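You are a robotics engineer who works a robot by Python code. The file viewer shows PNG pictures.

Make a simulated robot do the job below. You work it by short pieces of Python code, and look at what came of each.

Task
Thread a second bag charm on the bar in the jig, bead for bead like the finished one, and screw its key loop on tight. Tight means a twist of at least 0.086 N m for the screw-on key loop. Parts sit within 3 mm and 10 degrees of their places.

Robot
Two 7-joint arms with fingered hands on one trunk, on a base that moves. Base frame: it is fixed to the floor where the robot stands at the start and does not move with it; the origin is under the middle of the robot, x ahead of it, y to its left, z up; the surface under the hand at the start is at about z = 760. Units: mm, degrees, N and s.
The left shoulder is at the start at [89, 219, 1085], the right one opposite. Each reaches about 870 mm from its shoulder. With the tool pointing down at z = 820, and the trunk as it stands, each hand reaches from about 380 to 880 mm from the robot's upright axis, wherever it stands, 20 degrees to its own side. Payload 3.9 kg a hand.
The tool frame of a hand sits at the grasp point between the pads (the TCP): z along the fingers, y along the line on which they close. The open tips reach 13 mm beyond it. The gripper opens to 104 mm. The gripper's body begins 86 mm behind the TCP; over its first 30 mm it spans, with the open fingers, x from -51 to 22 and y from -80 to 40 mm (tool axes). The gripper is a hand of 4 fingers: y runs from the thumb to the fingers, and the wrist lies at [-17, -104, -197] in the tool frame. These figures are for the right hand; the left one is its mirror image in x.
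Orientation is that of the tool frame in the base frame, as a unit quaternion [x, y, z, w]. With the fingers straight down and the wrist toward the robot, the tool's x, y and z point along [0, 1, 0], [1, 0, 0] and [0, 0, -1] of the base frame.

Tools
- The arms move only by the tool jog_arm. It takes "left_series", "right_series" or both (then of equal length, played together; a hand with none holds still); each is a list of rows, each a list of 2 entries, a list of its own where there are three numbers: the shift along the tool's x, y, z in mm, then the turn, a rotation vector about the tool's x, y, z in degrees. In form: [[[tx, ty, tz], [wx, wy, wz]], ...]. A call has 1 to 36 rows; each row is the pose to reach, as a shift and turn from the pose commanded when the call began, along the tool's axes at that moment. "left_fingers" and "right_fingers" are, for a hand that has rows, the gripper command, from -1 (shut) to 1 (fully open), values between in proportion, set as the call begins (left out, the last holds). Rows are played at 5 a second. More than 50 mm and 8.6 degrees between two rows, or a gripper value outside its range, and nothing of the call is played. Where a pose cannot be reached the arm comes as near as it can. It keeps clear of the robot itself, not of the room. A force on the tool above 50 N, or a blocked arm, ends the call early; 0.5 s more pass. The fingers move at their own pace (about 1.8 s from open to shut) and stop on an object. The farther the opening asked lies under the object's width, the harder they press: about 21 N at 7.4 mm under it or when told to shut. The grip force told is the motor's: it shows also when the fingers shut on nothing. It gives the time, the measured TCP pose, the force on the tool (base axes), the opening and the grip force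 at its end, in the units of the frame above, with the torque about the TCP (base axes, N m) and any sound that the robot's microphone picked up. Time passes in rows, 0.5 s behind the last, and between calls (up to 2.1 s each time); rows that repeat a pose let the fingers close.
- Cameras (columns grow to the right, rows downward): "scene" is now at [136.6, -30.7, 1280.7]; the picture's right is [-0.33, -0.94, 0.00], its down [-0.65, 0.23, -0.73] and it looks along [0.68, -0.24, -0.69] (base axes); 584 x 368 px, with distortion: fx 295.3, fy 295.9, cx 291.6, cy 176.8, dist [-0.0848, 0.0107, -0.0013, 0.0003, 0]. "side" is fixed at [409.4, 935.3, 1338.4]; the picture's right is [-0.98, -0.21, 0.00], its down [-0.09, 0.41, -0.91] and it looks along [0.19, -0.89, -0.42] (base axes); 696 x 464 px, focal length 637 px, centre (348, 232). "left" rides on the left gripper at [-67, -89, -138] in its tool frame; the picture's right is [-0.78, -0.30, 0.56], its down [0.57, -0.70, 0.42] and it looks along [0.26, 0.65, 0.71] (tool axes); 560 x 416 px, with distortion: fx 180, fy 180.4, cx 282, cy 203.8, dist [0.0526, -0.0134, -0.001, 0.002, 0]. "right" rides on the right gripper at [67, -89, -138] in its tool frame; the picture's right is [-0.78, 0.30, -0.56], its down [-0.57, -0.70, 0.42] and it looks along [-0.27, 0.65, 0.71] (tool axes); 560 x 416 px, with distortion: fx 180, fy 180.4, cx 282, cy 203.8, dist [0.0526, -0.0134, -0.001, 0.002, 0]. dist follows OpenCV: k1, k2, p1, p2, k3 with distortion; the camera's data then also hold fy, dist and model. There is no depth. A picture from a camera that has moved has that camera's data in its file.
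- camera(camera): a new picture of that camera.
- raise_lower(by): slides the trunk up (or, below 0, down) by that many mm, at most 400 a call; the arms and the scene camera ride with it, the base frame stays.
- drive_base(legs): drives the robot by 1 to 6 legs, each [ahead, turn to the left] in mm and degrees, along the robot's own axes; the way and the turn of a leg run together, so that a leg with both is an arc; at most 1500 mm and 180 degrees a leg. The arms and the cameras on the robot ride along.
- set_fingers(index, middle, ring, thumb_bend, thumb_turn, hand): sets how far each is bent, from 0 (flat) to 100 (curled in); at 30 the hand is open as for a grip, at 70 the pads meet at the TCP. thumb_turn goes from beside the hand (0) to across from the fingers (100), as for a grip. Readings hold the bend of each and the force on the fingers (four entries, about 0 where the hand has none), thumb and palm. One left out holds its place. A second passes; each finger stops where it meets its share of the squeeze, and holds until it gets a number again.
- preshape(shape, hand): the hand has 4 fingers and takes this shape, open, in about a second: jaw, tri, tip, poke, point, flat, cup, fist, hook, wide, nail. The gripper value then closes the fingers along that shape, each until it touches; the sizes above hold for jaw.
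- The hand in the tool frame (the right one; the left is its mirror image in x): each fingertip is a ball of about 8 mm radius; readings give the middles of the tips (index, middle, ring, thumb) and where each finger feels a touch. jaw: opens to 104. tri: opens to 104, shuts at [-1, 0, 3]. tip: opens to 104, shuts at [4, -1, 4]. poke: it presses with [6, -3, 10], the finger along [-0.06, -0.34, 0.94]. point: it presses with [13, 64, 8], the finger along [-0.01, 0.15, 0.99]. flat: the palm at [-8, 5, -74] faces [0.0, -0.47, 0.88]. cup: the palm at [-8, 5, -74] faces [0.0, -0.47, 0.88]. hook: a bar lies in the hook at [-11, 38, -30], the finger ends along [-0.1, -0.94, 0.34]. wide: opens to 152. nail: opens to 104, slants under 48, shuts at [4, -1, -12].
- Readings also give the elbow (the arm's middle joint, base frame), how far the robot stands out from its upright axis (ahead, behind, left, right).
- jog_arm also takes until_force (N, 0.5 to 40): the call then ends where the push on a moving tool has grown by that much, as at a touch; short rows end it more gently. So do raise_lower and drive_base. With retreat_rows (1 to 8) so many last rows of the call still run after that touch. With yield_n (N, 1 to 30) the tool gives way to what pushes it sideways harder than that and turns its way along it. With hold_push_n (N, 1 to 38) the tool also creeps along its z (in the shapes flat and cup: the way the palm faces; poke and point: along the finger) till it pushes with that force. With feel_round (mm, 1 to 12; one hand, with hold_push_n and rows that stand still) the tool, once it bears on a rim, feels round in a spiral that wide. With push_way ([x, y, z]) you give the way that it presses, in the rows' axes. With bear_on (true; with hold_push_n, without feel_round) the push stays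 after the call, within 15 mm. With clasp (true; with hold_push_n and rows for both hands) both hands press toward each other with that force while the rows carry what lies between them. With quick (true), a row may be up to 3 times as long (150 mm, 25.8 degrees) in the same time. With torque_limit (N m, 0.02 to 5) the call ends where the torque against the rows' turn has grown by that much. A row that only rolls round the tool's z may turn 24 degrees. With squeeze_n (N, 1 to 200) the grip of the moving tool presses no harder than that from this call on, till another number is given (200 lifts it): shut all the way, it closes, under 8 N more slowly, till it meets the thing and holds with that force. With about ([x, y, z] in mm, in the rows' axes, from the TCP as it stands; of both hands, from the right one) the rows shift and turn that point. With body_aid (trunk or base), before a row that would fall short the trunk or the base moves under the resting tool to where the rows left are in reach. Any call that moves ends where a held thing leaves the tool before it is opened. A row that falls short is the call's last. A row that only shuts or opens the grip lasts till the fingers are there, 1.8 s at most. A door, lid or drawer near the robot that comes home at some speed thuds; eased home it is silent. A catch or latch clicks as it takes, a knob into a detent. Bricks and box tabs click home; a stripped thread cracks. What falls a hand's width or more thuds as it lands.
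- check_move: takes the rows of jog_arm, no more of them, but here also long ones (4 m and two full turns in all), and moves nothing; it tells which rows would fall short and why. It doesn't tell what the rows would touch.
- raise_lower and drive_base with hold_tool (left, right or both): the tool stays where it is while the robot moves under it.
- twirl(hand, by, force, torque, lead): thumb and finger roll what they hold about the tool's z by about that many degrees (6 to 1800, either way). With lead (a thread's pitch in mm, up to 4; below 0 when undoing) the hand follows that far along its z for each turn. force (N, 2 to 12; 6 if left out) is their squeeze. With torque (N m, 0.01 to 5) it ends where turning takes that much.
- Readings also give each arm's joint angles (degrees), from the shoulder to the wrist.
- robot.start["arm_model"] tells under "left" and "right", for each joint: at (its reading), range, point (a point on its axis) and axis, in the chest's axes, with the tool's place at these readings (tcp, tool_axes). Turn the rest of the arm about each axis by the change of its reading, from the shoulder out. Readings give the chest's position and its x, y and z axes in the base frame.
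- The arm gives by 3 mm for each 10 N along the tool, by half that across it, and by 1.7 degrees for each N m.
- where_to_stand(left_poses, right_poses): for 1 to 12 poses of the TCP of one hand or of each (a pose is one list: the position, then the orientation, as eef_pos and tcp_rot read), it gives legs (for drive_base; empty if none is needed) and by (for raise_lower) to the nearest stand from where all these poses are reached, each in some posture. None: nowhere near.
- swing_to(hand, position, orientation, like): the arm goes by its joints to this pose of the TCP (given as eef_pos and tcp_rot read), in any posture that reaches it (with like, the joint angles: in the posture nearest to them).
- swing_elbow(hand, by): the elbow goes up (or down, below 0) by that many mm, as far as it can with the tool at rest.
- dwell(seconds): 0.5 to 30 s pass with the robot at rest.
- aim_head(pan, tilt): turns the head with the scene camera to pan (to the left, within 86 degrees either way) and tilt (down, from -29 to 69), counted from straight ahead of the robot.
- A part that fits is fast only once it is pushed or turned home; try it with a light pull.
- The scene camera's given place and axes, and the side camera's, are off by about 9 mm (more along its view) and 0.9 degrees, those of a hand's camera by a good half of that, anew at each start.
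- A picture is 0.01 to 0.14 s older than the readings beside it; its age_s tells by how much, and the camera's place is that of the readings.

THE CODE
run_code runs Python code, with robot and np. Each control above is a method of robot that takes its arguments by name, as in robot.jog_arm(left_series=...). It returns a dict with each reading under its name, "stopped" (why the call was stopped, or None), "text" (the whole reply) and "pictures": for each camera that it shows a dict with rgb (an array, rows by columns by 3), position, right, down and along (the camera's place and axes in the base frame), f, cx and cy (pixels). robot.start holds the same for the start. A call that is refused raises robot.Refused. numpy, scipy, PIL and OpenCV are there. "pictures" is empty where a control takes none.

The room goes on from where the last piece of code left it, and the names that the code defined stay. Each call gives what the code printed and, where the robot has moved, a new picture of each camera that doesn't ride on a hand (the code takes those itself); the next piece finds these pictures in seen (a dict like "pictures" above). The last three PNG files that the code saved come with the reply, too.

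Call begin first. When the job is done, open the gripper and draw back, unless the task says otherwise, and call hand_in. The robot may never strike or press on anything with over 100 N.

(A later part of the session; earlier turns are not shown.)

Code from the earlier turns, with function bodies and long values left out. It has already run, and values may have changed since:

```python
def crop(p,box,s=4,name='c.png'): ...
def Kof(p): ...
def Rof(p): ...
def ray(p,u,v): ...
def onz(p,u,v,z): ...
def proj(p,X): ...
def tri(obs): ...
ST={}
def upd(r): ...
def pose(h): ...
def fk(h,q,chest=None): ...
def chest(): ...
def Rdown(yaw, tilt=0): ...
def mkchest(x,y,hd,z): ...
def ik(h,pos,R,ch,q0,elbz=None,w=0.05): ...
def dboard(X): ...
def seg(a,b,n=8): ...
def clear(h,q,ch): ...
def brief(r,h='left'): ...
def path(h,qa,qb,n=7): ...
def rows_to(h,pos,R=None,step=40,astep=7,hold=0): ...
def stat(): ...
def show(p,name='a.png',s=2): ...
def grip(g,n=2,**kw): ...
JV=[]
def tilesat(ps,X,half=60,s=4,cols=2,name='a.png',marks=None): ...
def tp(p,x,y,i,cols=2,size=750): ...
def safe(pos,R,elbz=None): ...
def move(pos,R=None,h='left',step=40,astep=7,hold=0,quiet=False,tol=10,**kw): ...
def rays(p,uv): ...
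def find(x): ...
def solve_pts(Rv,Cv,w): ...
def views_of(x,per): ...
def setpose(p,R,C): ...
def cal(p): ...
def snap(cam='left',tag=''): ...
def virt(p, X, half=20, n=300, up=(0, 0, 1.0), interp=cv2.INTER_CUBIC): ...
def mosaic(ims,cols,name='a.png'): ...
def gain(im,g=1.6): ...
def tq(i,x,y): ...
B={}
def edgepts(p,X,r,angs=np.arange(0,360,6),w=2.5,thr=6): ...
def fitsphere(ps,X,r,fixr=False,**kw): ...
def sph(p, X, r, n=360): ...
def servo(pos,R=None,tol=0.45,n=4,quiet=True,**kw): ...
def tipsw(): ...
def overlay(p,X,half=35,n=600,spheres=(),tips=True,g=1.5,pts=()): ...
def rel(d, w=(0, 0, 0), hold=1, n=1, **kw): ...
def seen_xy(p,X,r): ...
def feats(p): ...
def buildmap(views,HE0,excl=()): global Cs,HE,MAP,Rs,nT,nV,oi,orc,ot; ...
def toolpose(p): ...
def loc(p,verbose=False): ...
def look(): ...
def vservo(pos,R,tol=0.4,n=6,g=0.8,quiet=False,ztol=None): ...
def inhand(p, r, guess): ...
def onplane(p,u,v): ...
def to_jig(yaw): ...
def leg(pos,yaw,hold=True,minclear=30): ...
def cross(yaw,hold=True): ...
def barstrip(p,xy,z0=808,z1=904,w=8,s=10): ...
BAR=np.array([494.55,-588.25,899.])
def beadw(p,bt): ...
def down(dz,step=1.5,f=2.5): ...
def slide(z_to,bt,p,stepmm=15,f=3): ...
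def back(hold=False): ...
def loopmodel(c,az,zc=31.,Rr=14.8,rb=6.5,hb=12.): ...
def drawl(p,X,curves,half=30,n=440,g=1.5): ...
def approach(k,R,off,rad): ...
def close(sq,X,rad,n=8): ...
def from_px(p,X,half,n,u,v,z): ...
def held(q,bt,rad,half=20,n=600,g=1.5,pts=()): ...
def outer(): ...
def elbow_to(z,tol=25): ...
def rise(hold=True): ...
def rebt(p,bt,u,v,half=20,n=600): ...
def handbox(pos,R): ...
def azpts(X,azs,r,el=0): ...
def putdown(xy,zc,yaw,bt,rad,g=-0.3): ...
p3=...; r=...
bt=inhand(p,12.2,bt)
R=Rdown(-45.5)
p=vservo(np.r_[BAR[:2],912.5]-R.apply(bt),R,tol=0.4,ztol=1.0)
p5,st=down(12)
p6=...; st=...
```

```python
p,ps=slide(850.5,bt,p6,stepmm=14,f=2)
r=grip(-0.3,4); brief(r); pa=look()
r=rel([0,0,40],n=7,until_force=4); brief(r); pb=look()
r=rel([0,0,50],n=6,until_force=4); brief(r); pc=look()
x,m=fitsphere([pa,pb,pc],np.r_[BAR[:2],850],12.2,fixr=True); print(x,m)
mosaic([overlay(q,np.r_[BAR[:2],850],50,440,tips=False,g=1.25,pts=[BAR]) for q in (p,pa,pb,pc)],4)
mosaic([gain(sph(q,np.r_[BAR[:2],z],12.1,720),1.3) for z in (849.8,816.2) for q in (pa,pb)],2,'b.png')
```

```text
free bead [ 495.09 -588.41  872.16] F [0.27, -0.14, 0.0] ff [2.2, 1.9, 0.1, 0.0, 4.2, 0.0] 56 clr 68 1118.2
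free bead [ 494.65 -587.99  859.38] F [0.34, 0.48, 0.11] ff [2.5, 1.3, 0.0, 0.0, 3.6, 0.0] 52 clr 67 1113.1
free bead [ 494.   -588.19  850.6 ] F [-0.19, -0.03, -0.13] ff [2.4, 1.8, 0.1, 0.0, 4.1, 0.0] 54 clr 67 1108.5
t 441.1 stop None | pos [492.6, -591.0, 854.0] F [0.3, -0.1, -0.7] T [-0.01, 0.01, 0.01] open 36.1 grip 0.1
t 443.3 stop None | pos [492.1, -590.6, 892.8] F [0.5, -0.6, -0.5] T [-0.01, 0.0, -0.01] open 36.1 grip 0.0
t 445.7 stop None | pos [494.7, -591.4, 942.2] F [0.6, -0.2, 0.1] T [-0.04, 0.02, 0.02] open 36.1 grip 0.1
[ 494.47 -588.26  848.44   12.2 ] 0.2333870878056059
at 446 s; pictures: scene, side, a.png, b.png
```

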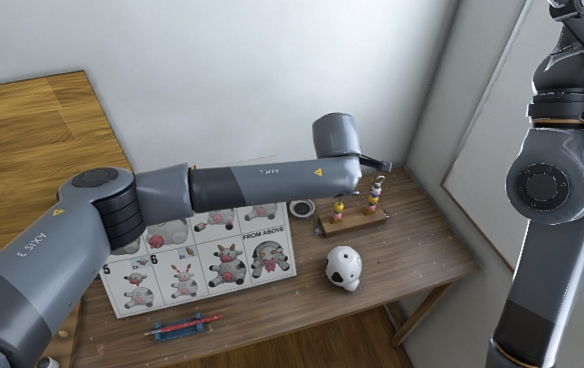

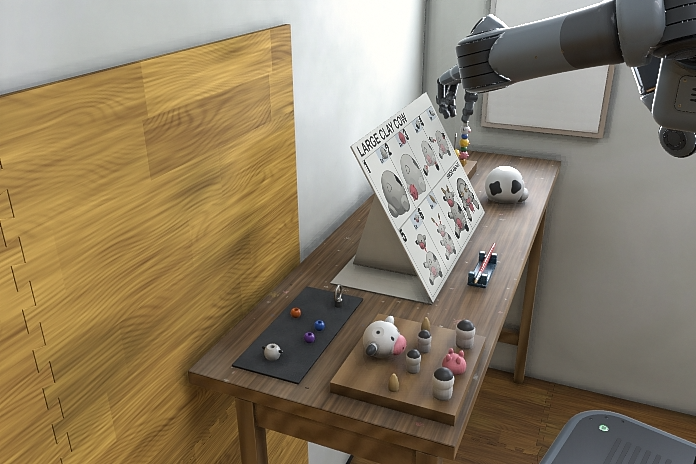

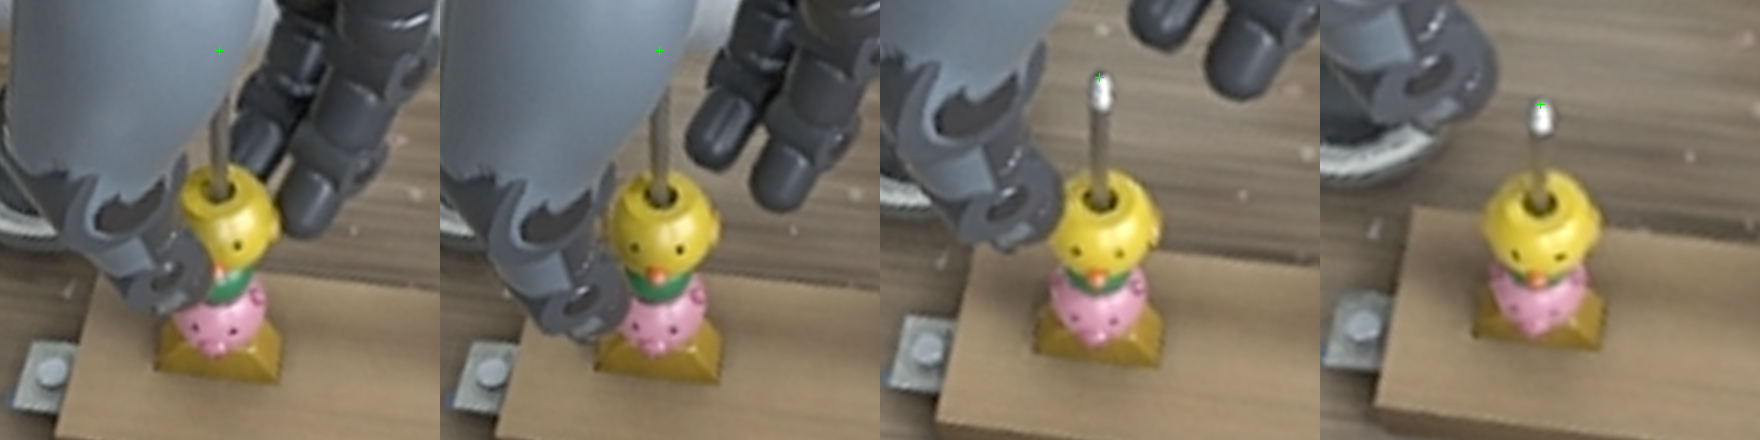

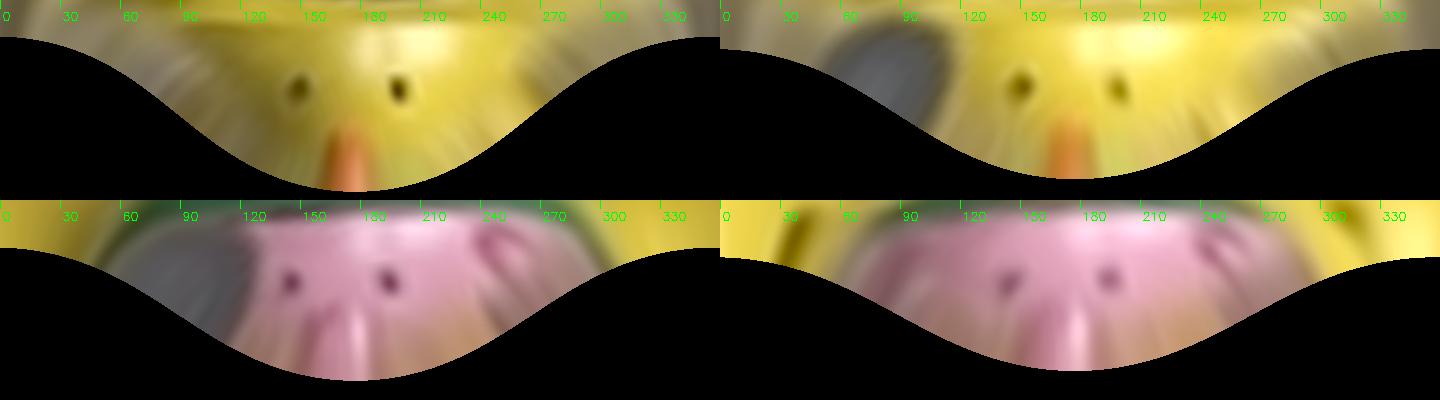

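```python
back(); print(outer())
r=grip(-0.42,3)
leg(B['blue']+[0,0,70],-30,False); R=Rdown(-30)
p1,p=approach('blue',R,[1.0,-1.4,6.1],8.4)
r=upd(robot.dwell(seconds=0.6)); print(r['left_mean force'],r['left_finger forces'],outer())
if max(r['left_finger forces'])<0.6:
    p2=close(6,B['blue'],8.6)
    mosaic([overlay(q,B['blue'],20,spheres=[(B['blue'],8.6)],tips=False,g=1.8) for q in (p,p2)],2)
```

```text
[494.4, -590.1, 1070.6] 36.1 0.0 [433.1, -172.3, 1202.0] [81.1, 19.5, -65.8] 118
[519.8, -480.3, 1093.9] 36.1 0.0 [459.7, -73.0, 1202.7] [74.0, 38.6, -60.6] 89
[588.6, -250.7, 1101.1] 36.1 0.0 [395.5, 144.9, 1233.2] [50.7, 81.5, -41.1] 94
 elbow [397.7, 71.8, 1083.8] None 194
[641.5, -48.7, 1098.0] 36.1 0.1 [322.3, 160.9, 1072.9] [9.3, 55.8, 18.4] 101
[650.3, 153.6, 1096.7] 36.1 0.0 [287.9, 186.8, 1083.4] [-0.7, 57.4, 43.0] 175
[655.3, 147.2, 934.1] 36.1 0.2 [246.2, 168.7, 1028.4] [-6.2, 45.4, 34.5] 149
123.78146069728707
[653.2, 102.7, 841.0] 28.5 0.0 [225.0, 137.2, 995.3] [-7.8, 36.1, 24.9] 102
vservo 3 nin 77 err [-0.27  0.58 -0.51] [0.1  0.24 0.03] F [0.1, -0.9, -0.4] ff [0.0, 0.0, 0.1, 0.0, 0.0, 0.0]
q [-7.8, 35.1, 24.0, 96.0, 51.1, -67.2, -24.9] elb [221.6, 135.7, 990.0] chest z 1221.4 {'upper': 305, 'fore': 156, 'wrist': 110, 'cam': 98, 'hand': 126}
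seen [652.59 103.49 771.8 ] [652.35 103.46 771.8 ]
vservo 1 nin 63 err [-0.09 -0.94  0.54] [0.12 0.16 0.12] F [0.6, 1.0, 0.4] ff [0.1, 0.1, 0.0, 0.1, 0.1, 0.0]
vservo 3 nin 31 err [-0.37  0.57  0.01] [0.13 0.17 0.13] F [0.3, -0.1, 0.2] ff [0.1, 0.0, 0.1, 0.0, 0.0, 0.0]
seen [652.81 103.48 771.8 ] [652.35 103.46 771.8 ]
vservo 5 nin 28 err [ 0.3  -0.33  0.59] [0.11 0.14 0.1 ] F [-0.5, -0.5, 1.4] ff [0.6, 0.8, 0.0, 0.1, 0.1, 0.0]
q [-7.0, 33.4, 21.6, 89.7, 50.7, -61.9, -28.9] elb [223.4, 122.8, 985.1] chest z 1221.4 {'upper': 299, 'fore': 148, 'wrist': 116, 'cam': 89, 'hand': 141}
in tool [ 0.87 -1.    5.5 ] [[-8.9, 23.4, 3.3], [10.7, 23.5, 4.1], [30.2, -7.8, -54.7], [-0.2, -23.1, 3.4]]
[-0.31, -0.26, 1.87] [0.1, 0.0, 0.0, 0.0, 2.4, 0.1] 110.59702304450076
at 470 s; pictures: scene, side
```

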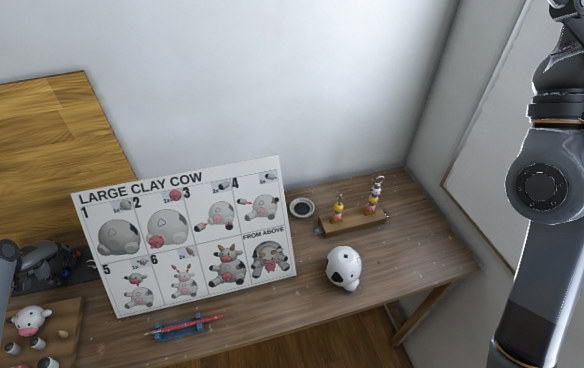

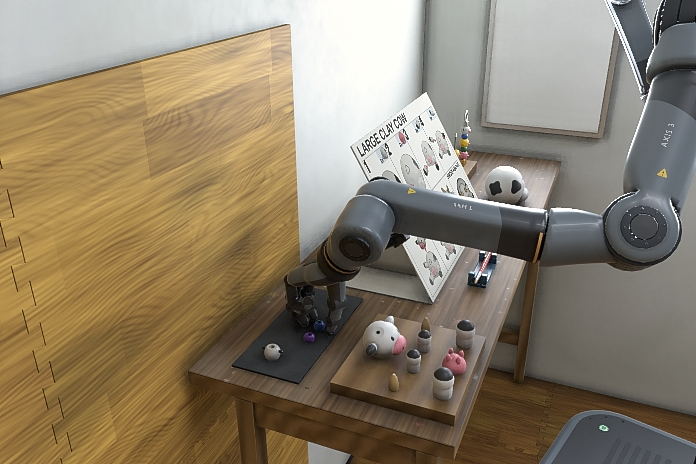

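```python
for i in range(4):
    r=rel([0,0,0.7],hold=3); p=look(); print(p['tcp'],r['left_mean force'],r['left_finger forces'])
    if max(r['left_finger forces'])<0.5: break
X=seen_xy(p,B['blue'],8.4); print(p['Rt'].inv().apply(X-p['tcp']))
p2=close(6,X,8.6)
bt=p2['Rt'].inv().apply(X-p2['tcp'])
r=rel([0,0,25],n=5); brief(r); p3=look(); print(r['left_finger forces'])
mosaic([overlay(p,X,20,spheres=[(X,8.6)],tips=False,g=1.8,pts=[X+[0,0,7]])]+[held(q,bt,8.6,g=1.8) for q in (p2,p3)],3)
```

```text
[653.4  102.61 777.42] [0.46, -0.04, 0.27] [0.0, 0.1, 0.0, 0.0, 0.6, 0.1]
[653.39 102.53 778.22] [-0.26, -0.11, 0.11] [0.0, 0.0, 0.1, 0.0, 0.0, 0.0]
[ 0.65 -1.19  6.42]
t 474.5 stop None | pos [654.4, 101.3, 778.6] F [-0.1, 0.7, 0.4] T [0.02, 0.01, 0.01] open 6.4 grip 6.1
[[-7.6, 8.5, 4.3], [11.8, 9.0, 3.9], [29.8, -4.6, -64.3], [-0.1, -13.4, 2.7]] [3.5, 2.4, 0.1, 0.0, 5.3, 0.0] [[-3.9, 4.8, 4.7], [5.9, 5.2, 5.0], None, [0.7, -9.0, 3.7]] [0.04, 0.0, 0.08]
t 475.9 stop None | pos [652.8, 103.0, 804.2] F [-0.2, 0.5, 0.7] T [0.02, 0.01, -0.01] open 6.4 grip 5.7
[3.6, 2.2, 0.0, 0.0, 5.1, 0.1]
at 476 s; pictures: scene, side, a.png
```

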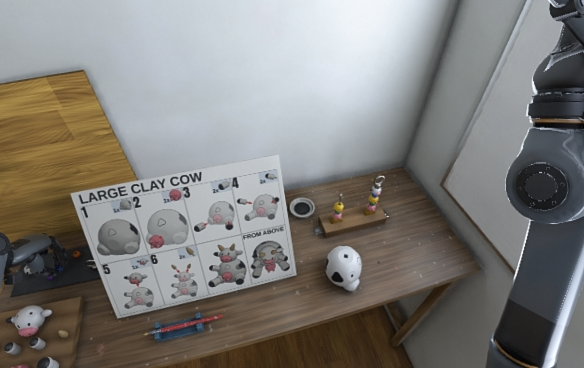

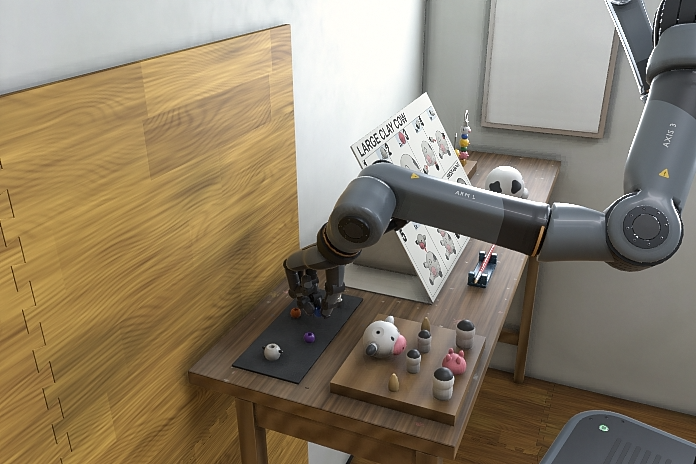

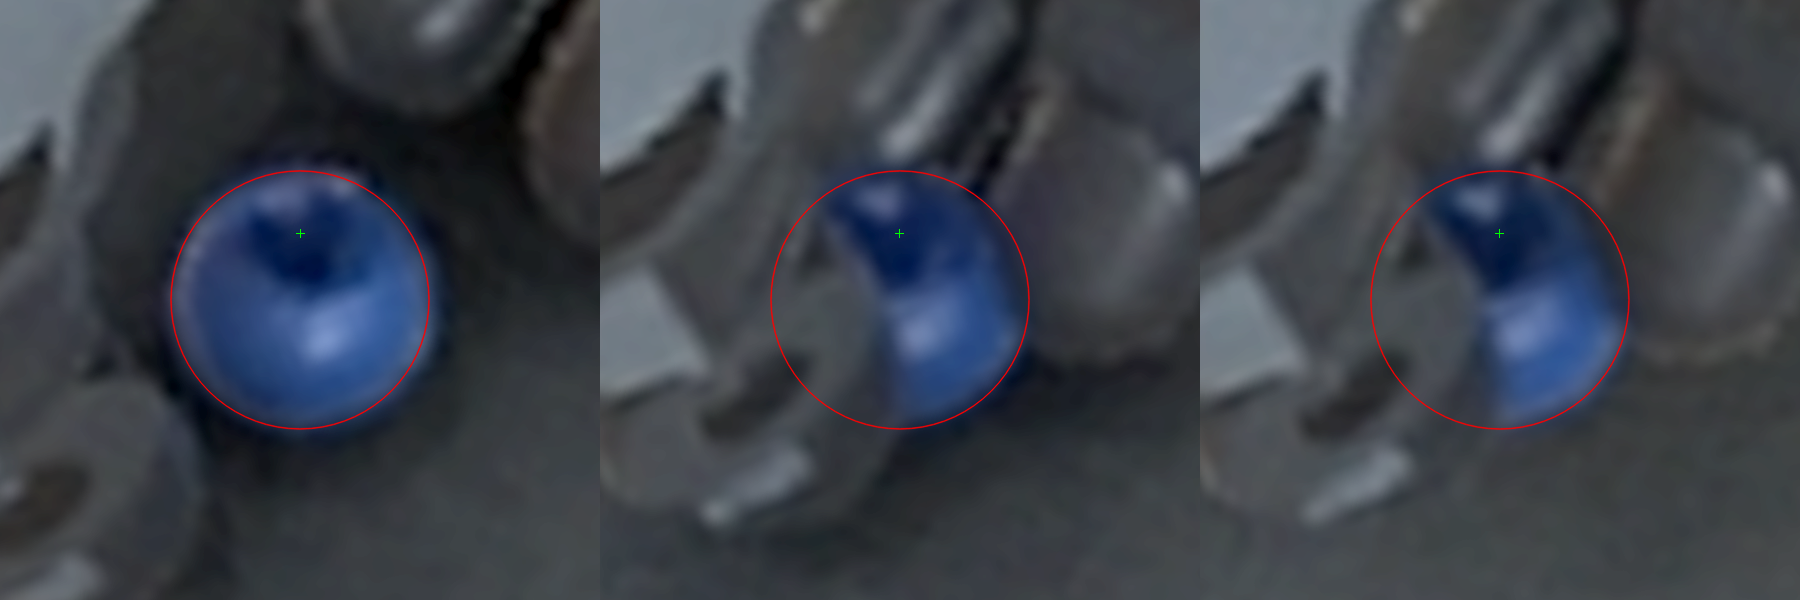

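```python
bt=rebt(p3,bt,290,295); print(bt)
rise(); print(outer()); cross(-35); stat(); R=Rdown(-35)
p=vservo(np.r_[BAR[:2],925]-R.apply(bt),R,tol=1.0); print(ST['left_fingertips'],ST['left_finger forces'])
mosaic([held(q,bt,8.6,g=g_) for q,g_ in ((p3,1.6),(p,1.25))],2)
```

```text
[ 1.47 -1.32  6.63]
[659.3, 150.7, 927.0] 6.8 6.1 [244.6, 165.5, 1028.6] [-6.3, 44.7, 33.5] 155
[652.3, 149.1, 1098.1] 6.8 6.1 [287.9, 191.8, 1082.1] [-0.1, 57.7, 42.2] 172
124.56647840048693
[642.1, -49.2, 1102.6] 6.8 6.0 [322.7, 159.6, 1078.5] [9.9, 56.5, 18.5] 106
[589.4, -250.7, 1097.1] 6.7 6.4 [397.6, 80.0, 1087.6] [33.3, 50.7, -17.2] 91
[517.2, -477.2, 1092.6] 5.7 5.8 [430.1, -105.0, 1114.9] [60.0, 24.1, -45.3] 86
[494.4, -587.6, 1073.6] 5.7 6.0 [413.2, -185.3, 1148.0] [71.2, 11.5, -53.4] 118
 elbow [437.3, -172.2, 1203.7] None 174
[490.5, -589.4, 969.0] 5.7 6.6 [430.9, -163.0, 1156.5] [73.2, 17.9, -73.5] 85
q [73.2, 17.9, -73.5, 85.0, 38.9, -75.8, 75.4] elb [430.9, -163.0, 1156.5] chest z 1221.5 {'upper': 154, 'fore': 135, 'wrist': 113, 'cam': 209, 'hand': 85}
vservo 2 nin 99 err [-0.56  0.57 -0.36] [-0.12 -0.22 -0.02] F [0.0, -0.7, -0.3] ff [4.3, 2.1, 0.0, 0.0, 4.8, 0.1]
[[-7.6, 8.5, 4.3], [10.9, 9.1, 4.1], [30.4, -4.1, -64.5], [-0.6, -12.7, 3.6]] [4.3, 2.1, 0.0, 0.0, 4.8, 0.1]
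at 492 s; pictures: scene, side, a.png
```

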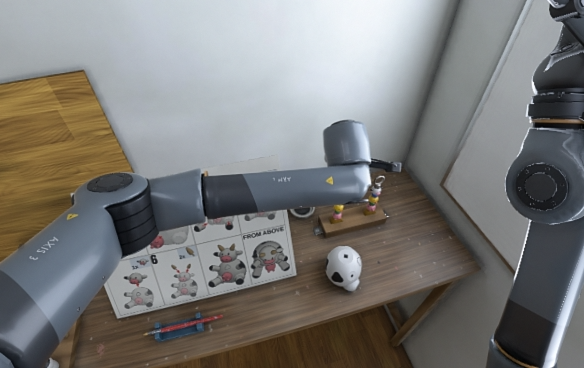

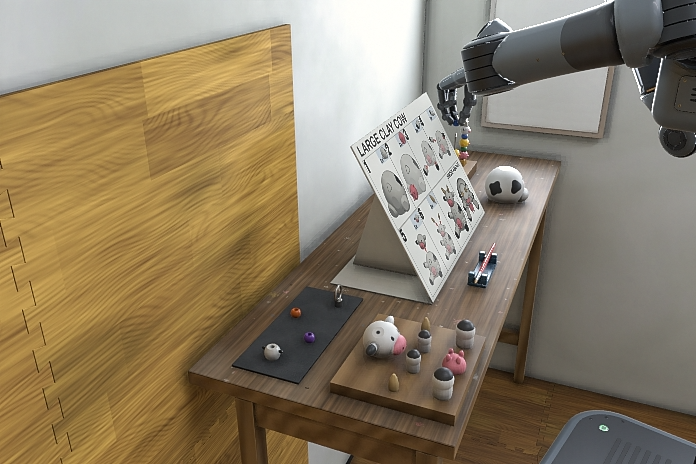

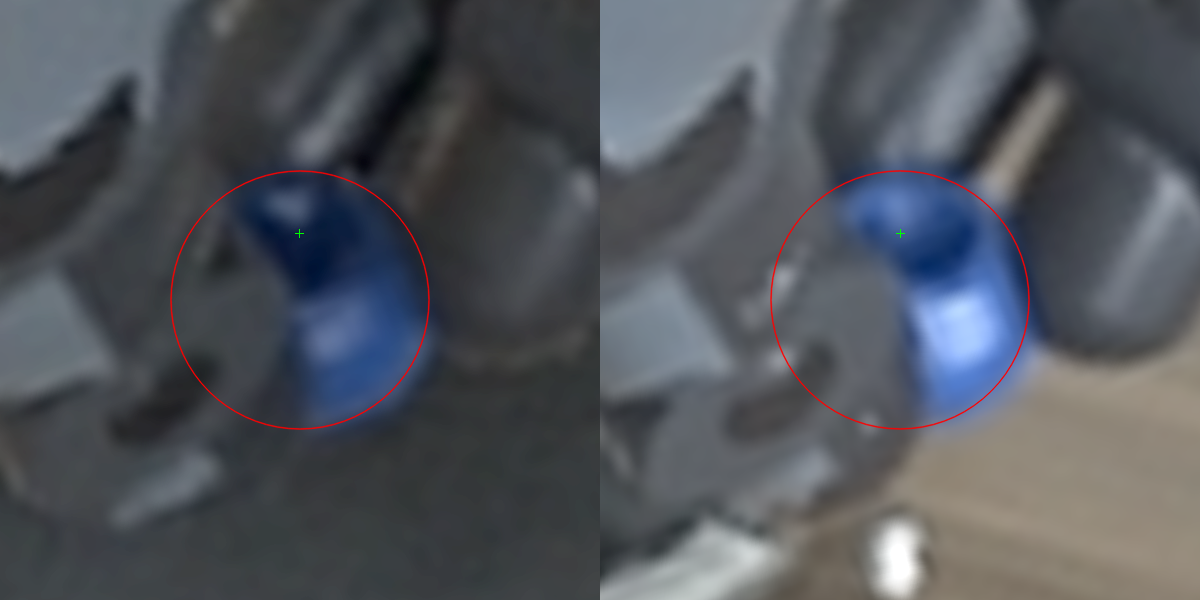

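```python
bt=rebt(p,bt,307,296); print(bt)
p=vservo(np.r_[BAR[:2],909]-R.apply(bt),R,tol=0.35,ztol=1.0)
p5,st=down(10); p6=p5
if not st: p6,st=down(12)
mosaic([held(q,bt,8.6,30,440,g=1.25,pts=[BAR]) for q in (p,p5,p6)],3)
```

```text
[ 1.3  -0.76  6.63]
vservo 5 nin 67 err [ 0.01 -0.18  0.13] [-0.15 -0.13  0.  ] F [-0.1, 0.4, 1.0] ff [4.2, 2.2, 0.0, 0.1, 4.6, 0.0]
free bead [ 494.52 -588.68  898.37] F [0.09, 0.07, -0.24] ff [3.9, 2.2, 0.0, 0.0, 4.5, 0.0] 94
free bead [ 494.93 -588.19  886.24] F [0.05, -0.4, 0.22] ff [3.9, 2.6, 0.0, 0.0, 5.0, 0.1] 85
at 500 s; pictures: scene, side, a.png
```

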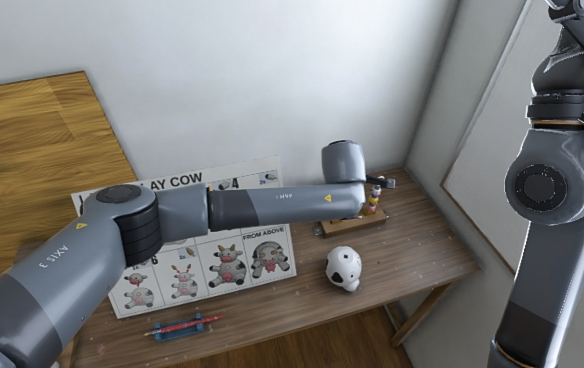

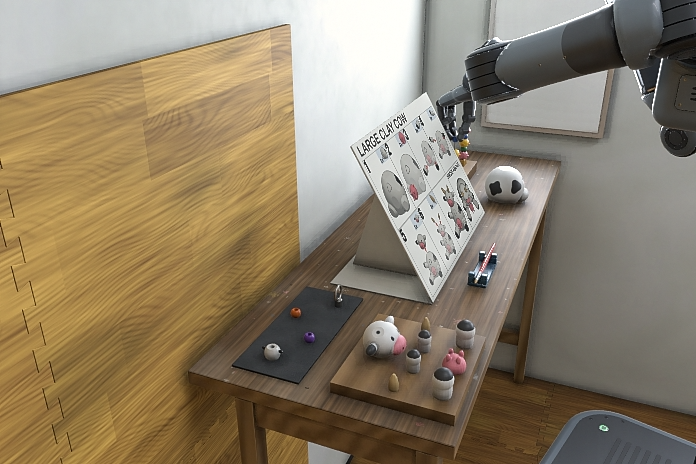

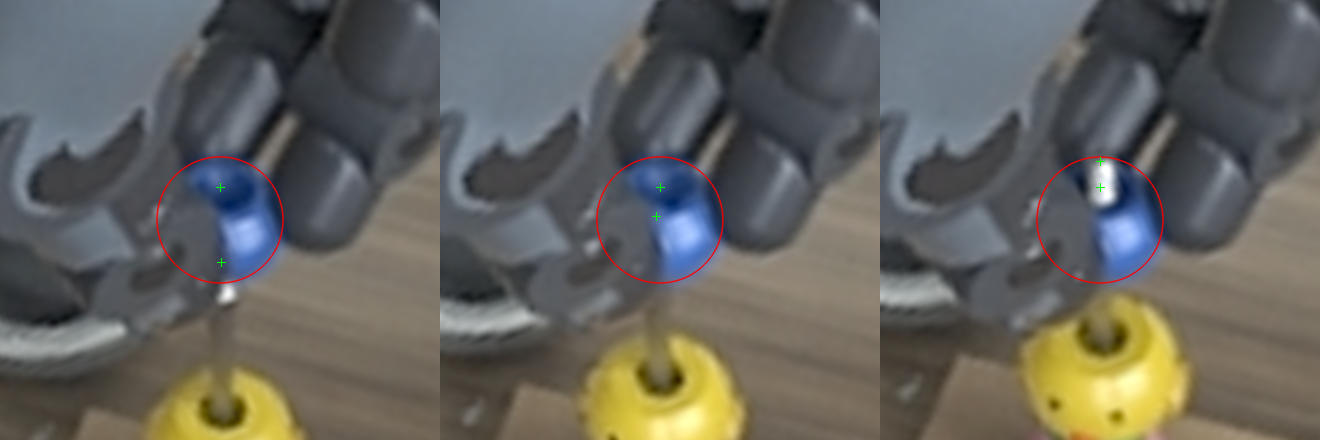

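```python
p,ps=slide(867.5,bt,p6,stepmm=12,f=2)
r=grip(-0.3,4); brief(r); pa=look()
r=rel([0,0,30],n=6,until_force=4); brief(r); pb=look()
r=rel([0,0,45],n=6,until_force=4); brief(r); pc=look()
mosaic([overlay(q,np.r_[BAR[:2],855],50,440,tips=False,g=1.25,pts=[BAR]) for q in (p,pa,pb,pc)],4)
mosaic([gain(sph(q,np.r_[BAR[:2],z],12.1,720),1.3) for z in (849,816.2) for q in (pa,pb)],2,'b.png')
back(); print(outer())
leg((690,200,860),0,False); pe=look(); leg(B['cow']+[0,0,60],45,False); pf=look(); print(outer())
B['cow'][2]=775.1; print(seen_xy(pe,B['cow'],12.2),seen_xy(pf,B['cow'],12.2))
mosaic([gain(sph(q,B['cow'],12.1,720)) for q in (pe,pf)]+[gain(sph(q,np.array([477.1,-686.35,882.7]),12.1,720),1.2) for q in (JV[5],JV[6])],2,'c.png')
```

```text
free bead [ 494.52 -588.24  875.53] F [0.0, -0.11, -0.3] ff [3.9, 2.7, 0.0, 0.0, 5.0, 0.0] 71 clr 73 1119.0
free bead [ 494.15 -588.54  867.36] F [-0.15, 0.1, 0.11] ff [4.2, 2.2, 0.1, 0.0, 4.9, 0.0] 76 clr 74 1118.2
t 506.1 stop None | pos [494.5, -589.5, 874.1] F [-0.3, 0.1, -0.3] T [0.01, -0.01, 0.04] open 35.7 grip 0.1
t 507.6 stop None | pos [495.6, -590.2, 902.1] F [-0.1, 0.1, 0.4] T [-0.01, -0.02, 0.0] open 35.7 grip 0.1
t 509.9 stop None | pos [495.4, -588.8, 948.5] F [-0.4, 0.1, 0.7] T [0.01, -0.04, -0.01] open 35.7 grip 0.1
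[494.0, -590.0, 1068.3] 35.7 0.1 [434.7, -172.8, 1200.5] [80.7, 19.5, -65.6] 116
[519.6, -479.2, 1093.4] 35.7 0.1 [465.7, -73.6, 1197.8] [73.9, 38.2, -60.1] 88
[590.1, -248.0, 1104.3] 35.7 0.1 [399.5, 141.9, 1223.3] [48.6, 79.9, -37.7] 99
 elbow [400.1, 80.8, 1092.9] None 201
[638.4, -48.7, 1101.6] 35.7 0.0 [319.5, 167.9, 1083.7] [8.4, 58.2, 18.4] 103
[649.7, 146.7, 1097.4] 35.7 0.0 [282.1, 193.6, 1090.2] [-1.6, 58.6, 42.1] 172
[664.0, 152.6, 929.5] 35.7 0.0 [249.0, 171.9, 1034.4] [-6.4, 46.9, 33.2] 157
126.35833067743123
[689.2, 198.8, 860.6] 35.7 0.0 [244.0, 140.9, 1006.3] [-4.5, 38.9, 28.4] 139
[699.4, 190.8, 835.3] 35.7 0.1 [276.6, 71.3, 977.7] [6.6, 28.1, 23.6] 108
61.6738387477777
[701.33 192.37 775.1 ] [700.79 192.31 775.1 ]
at 526 s; pictures: scene, side, a.png, b.png, c.png
```

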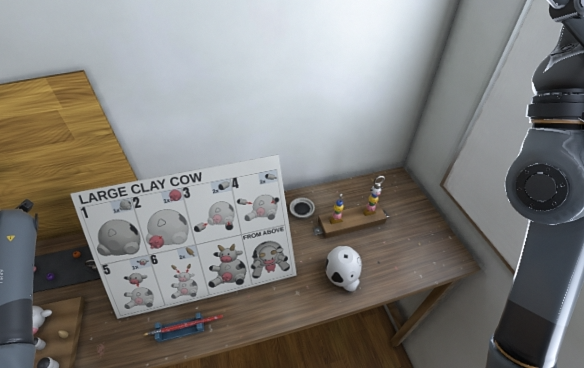

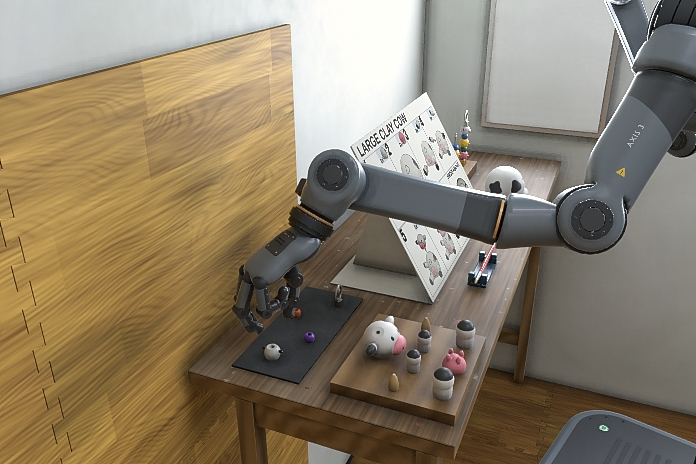

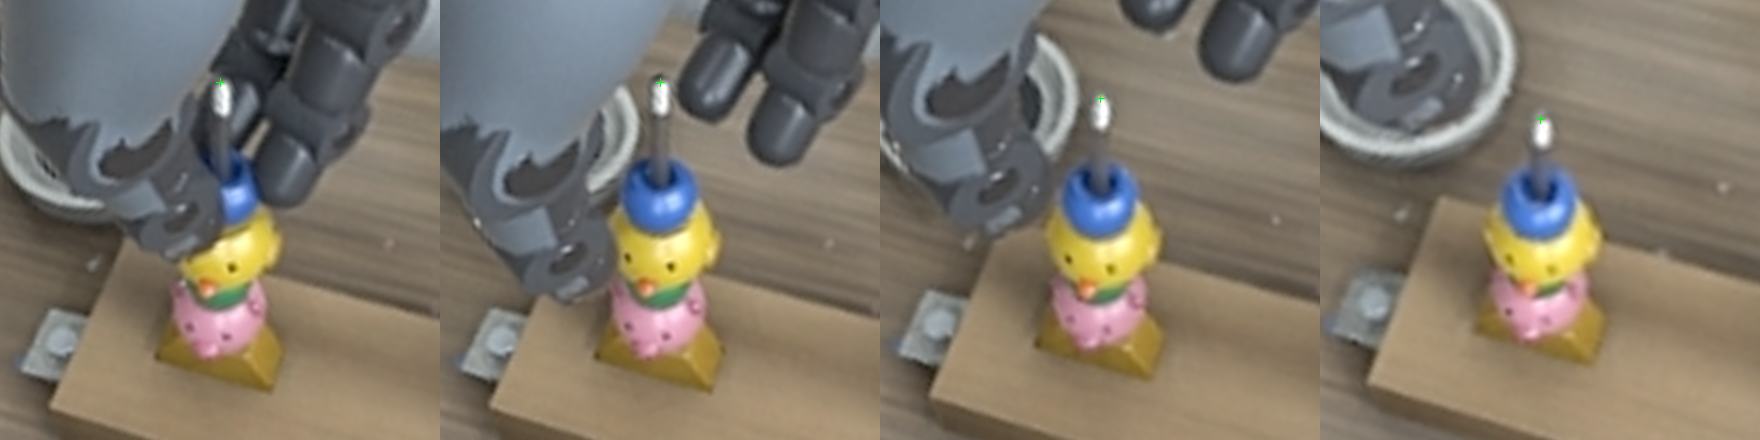

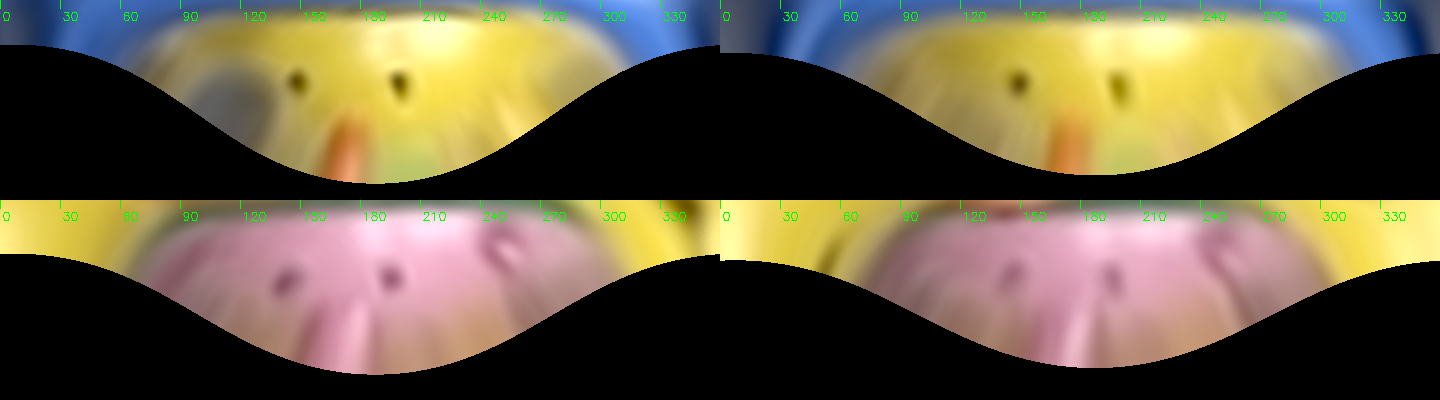

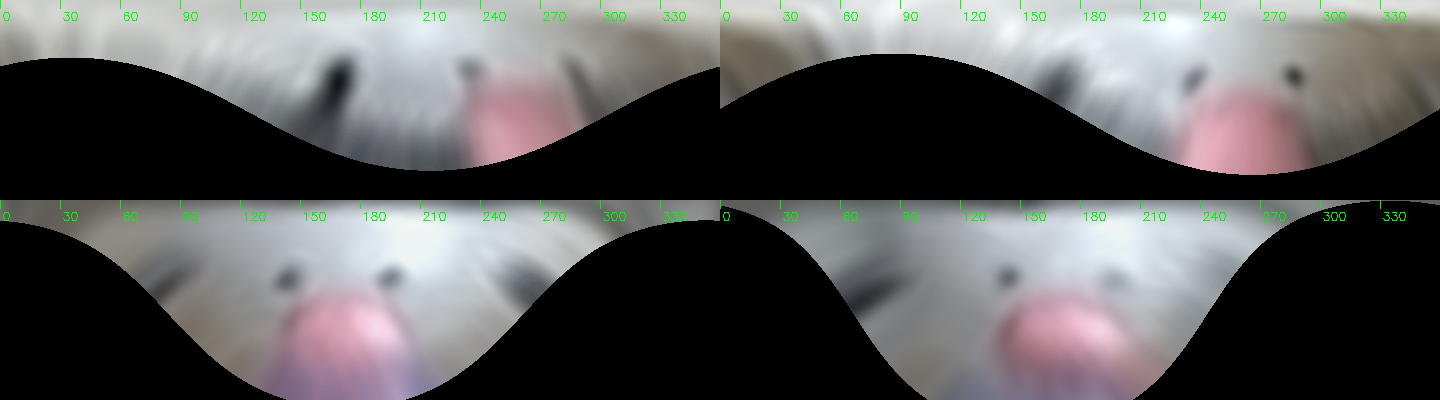

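```python
leg((690,205,900),30,False)
q,e=ik('left',np.array([690,205,910.]),Rdown(30),chest(),np.array(ST['left_joint angles'])+[-15,30,-20,0,0,0,20],elbz=1085); print(q,e,fk('left',q,chest())[2][3])
r=upd(robot.swing_to(hand='left',position=[690,205,910],orientation=Rdown(30).as_quat().tolist(),like=q.tolist())); brief(r); stat(); print(outer())
leg(B['cow']+[0,0,60],44,False); R=Rdown(44)
p1,p=approach('cow',R,[1.5,-1.2,2.7],12.2)
r=upd(robot.dwell(seconds=0.6)); print(r['left_mean force'],r['left_finger forces'])
mosaic([overlay(q,B['cow'],35,600,spheres=[(B['cow'],12.1)]) for q in (p1,p)],2)
```

```text
[691.8, 208.4, 899.4] 35.7 0.0 [268.0, 105.4, 989.6] [2.7, 33.6, 29.0] 118
[-13.6   60.68  12.48  95.98  31.96 -68.07  55.95] 0.00013724328860163814 [ 244.15  210.32 1084.95]
t 528.4 stop None | pos [690.8, 204.8, 909.7] F [-0.2, 0.3, 0.2] T [-0.02, -0.02, 0.01] open 35.7 grip 0.2
q [-13.0, 58.6, 13.6, 96.0, 30.5, -68.8, 54.3] elb [240.8, 203.5, 1077.2] chest z 1221.3 {'upper': 364, 'fore': 171, 'wrist': 177, 'cam': 116, 'hand': 189}
177.89900809607178
[697.2, 191.4, 835.8] 35.7 0.2 [266.0, 171.1, 1045.1] [-4.5, 52.3, 2.6] 108
vservo 2 nin 9 err [-0.75 -0.69  1.07] [-0.26 -0.15  0.13] F [-0.7, -0.2, -0.4] ff [0.0, 0.1, 0.1, 0.0, 0.0, 0.0]
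q [-2.7, 51.5, 0.9, 82.7, 17.0, -68.3, 70.4] elb [271.7, 165.7, 1040.3] chest z 1221.1 {'upper': 307, 'fore': 116, 'wrist': 126, 'cam': 115, 'hand': 178}
seen [700.89 192.33 775.1 ] [700.86 192.23 775.1 ]
vservo 3 nin 2 err [-0.36  0.39 -0.58] [-0.08  0.25  0.22] F [0.2, -0.6, -0.1] ff [0.0, 0.0, 0.0, 0.1, 0.0, 0.1]
vservo 3 nin 3 err [ 0.12  0.23 -0.46] [-0.27 -0.22  0.18] F [-0.5, -0.1, -0.2] ff [0.0, 0.0, 0.0, 0.0, 0.0, 0.1]
seen [701.01 192.29 775.1 ] [700.86 192.23 775.1 ]
vservo 5 nin 3 err [0.45 0.25 0.47] [0.14 0.28 0.22] F [0.0, -0.2, -0.5] ff [0.0, 0.1, 0.0, 0.0, 0.4, 0.0]
q [-1.5, 48.1, -1.8, 76.5, 13.6, -62.3, 71.9] elb [269.7, 152.5, 1026.7] chest z 1221.1 {'upper': 295, 'fore': 113, 'wrist': 123, 'cam': 124, 'hand': 184}
in tool [ 1.37 -0.71  2.22] [[-9.4, 26.7, 4.3], [11.2, 26.2, 4.5], [30.5, -7.0, -54.0], [-0.3, -26.9, 2.6]]
[-0.37, 0.41, 0.53] [0.1, 0.0, 0.1, 0.0, 0.5, 0.0]
at 539 s; pictures: scene, side, a.png
```

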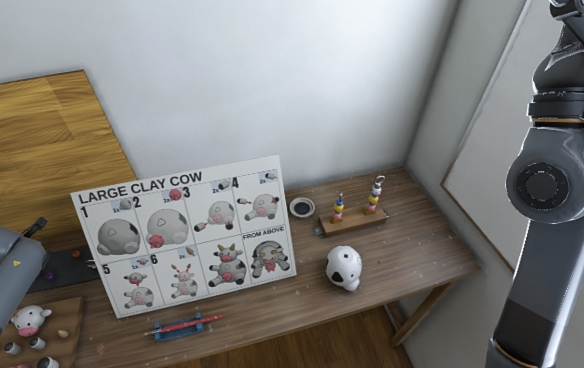

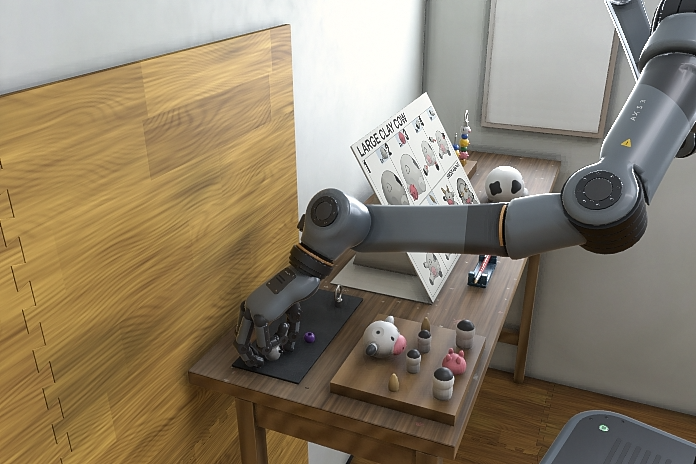

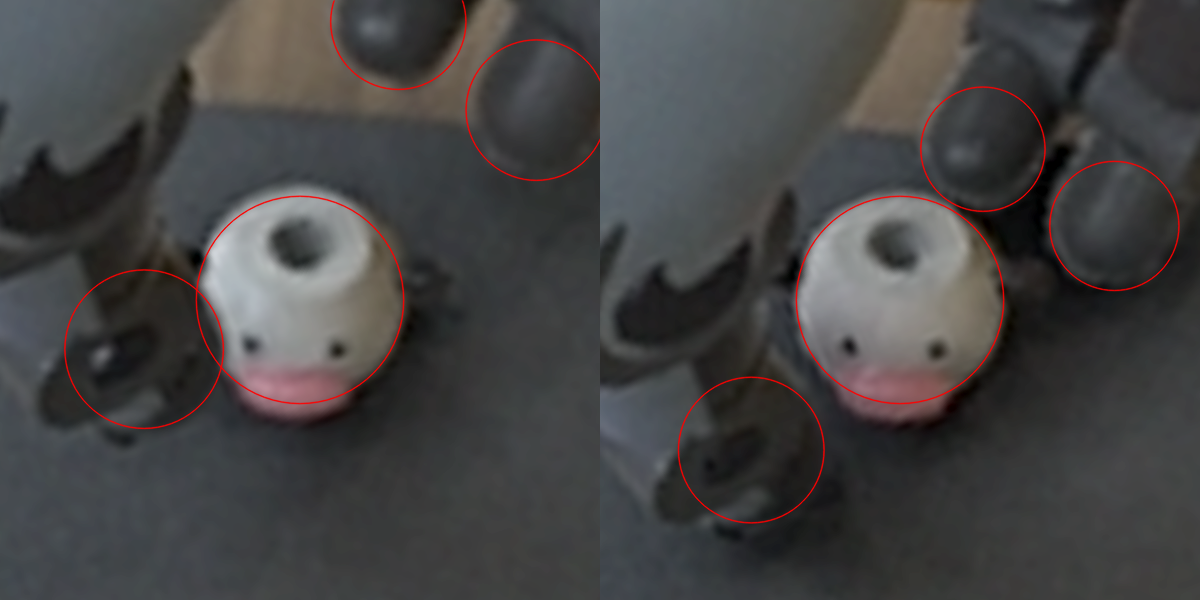

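```python
r=rel([0,0,0.4],hold=2); p=look()
p2=close(6,B['cow'],12.1)
X=seen_xy(p2,B['cow'],12.2); bt=p2['Rt'].inv().apply(X-p2['tcp']); print(bt)
r=rel([0,0,25],n=5); brief(r); p3=look(); print(r['left_finger forces'],r['left_touch'])
mosaic([overlay(p,B['cow'],22,600,tips=False,spheres=[(B['cow'],12.1)],pts=[B['cow']+[0,0,9.8]])]+[held(q,bt,12.1,22,600) for q in (p2,p3)],3)
```

```text
t 542.5 stop None | pos [701.6, 191.5, 777.6] F [-0.1, 0.1, 0.9] T [0.03, 0.0, 0.01] open 16.6 grip 5.9
[[-7.7, 17.4, 2.9], [11.4, 15.0, 3.9], [30.9, -5.5, -64.0], [0.1, -17.3, 2.8]] [1.3, 3.6, 0.0, 0.1, 5.3, 0.0] [[-8.4, 11.9, -0.3], [8.1, 9.2, 2.9], None, [-0.5, -11.5, 4.2]] [-0.02, -0.02, 0.28]
[-0.44 -0.54  3.41]
t 543.8 stop None | pos [702.2, 192.5, 802.7] F [0.9, 0.6, 0.2] T [-0.01, 0.01, -0.02] open 16.6 grip 5.8
[1.4, 3.6, 0.1, 0.1, 5.2, 0.0] [[-8.5, 11.5, -0.3], [8.1, 9.8, 3.8], None, [-0.1, -11.4, 4.3]]
at 544 s; pictures: scene, side, a.png
```

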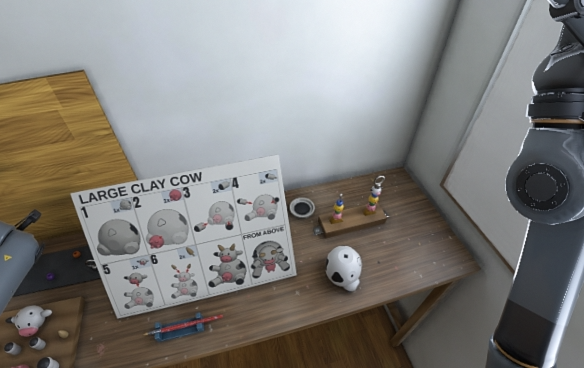

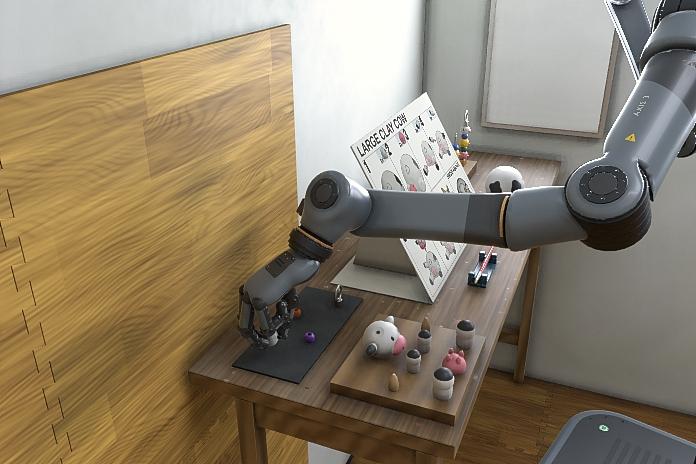

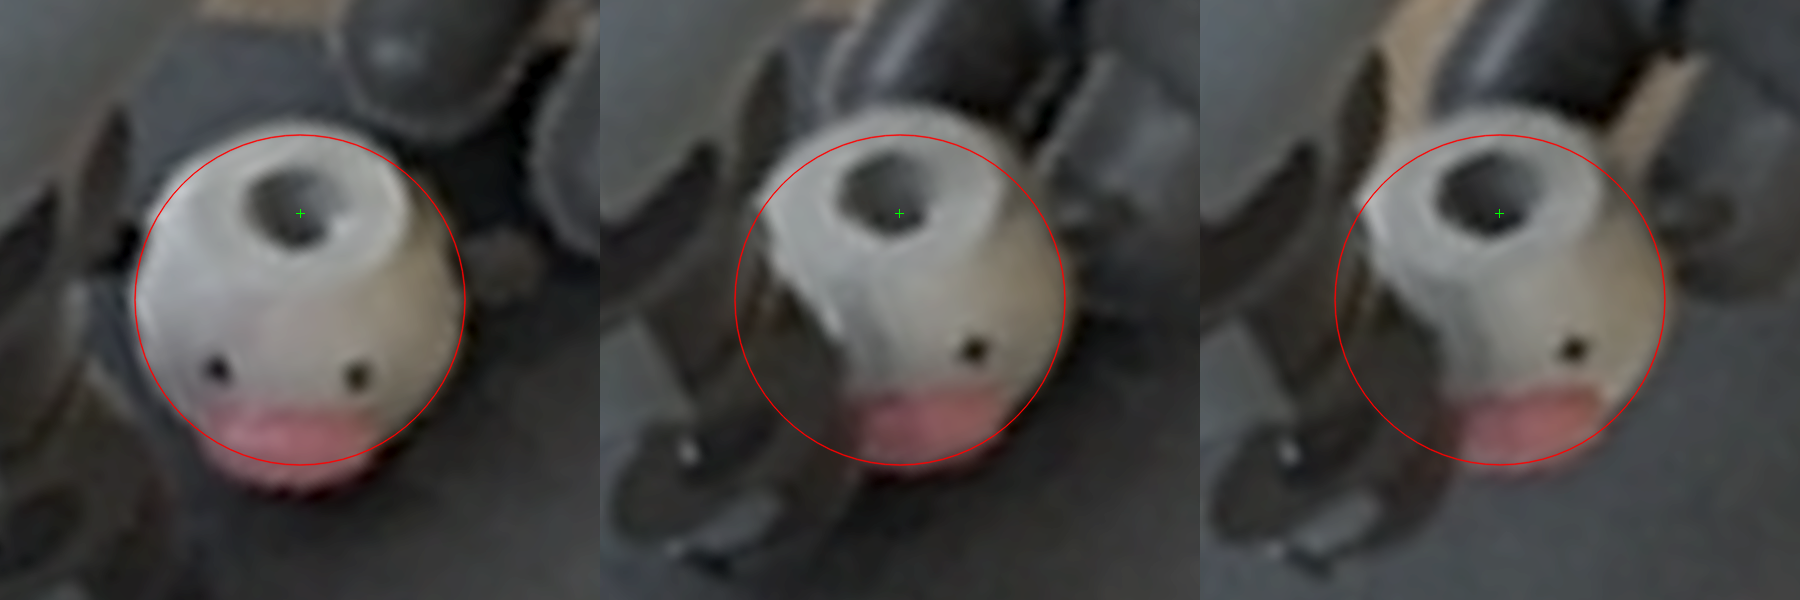

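```python
bt=rebt(p3,bt,294,284,22); print(bt)
leg((695,185,830),0); pa=look(); print(ST['left_finger forces'])
leg((685,170,850),-30); pb=look(); print(ST['left_finger forces'],ST['left_fingertips'])
mosaic([held(q,bt,12.3,22,600) for q in (p3,pa,pb)],3)
```

```text
[0.82 0.3  3.4 ]
[696.3, 183.5, 829.8] 18.4 6.3 [246.1, 216.1, 1095.6] [-14.1, 63.8, 3.1] 123
[1.0, 4.4, 0.0, 0.1, 5.6, 0.0]
[686.2, 170.0, 851.5] 16.9 6.1 [257.5, 219.7, 1120.8] [-13.3, 69.3, 7.2] 166
[0.9, 4.1, 0.0, 0.1, 5.1, 0.0] [[-7.7, 17.4, 2.9], [11.6, 15.1, 4.2], [29.8, -4.1, -65.5], [-0.4, -17.0, 3.8]]
at 548 s; pictures: scene, side, a.png
```

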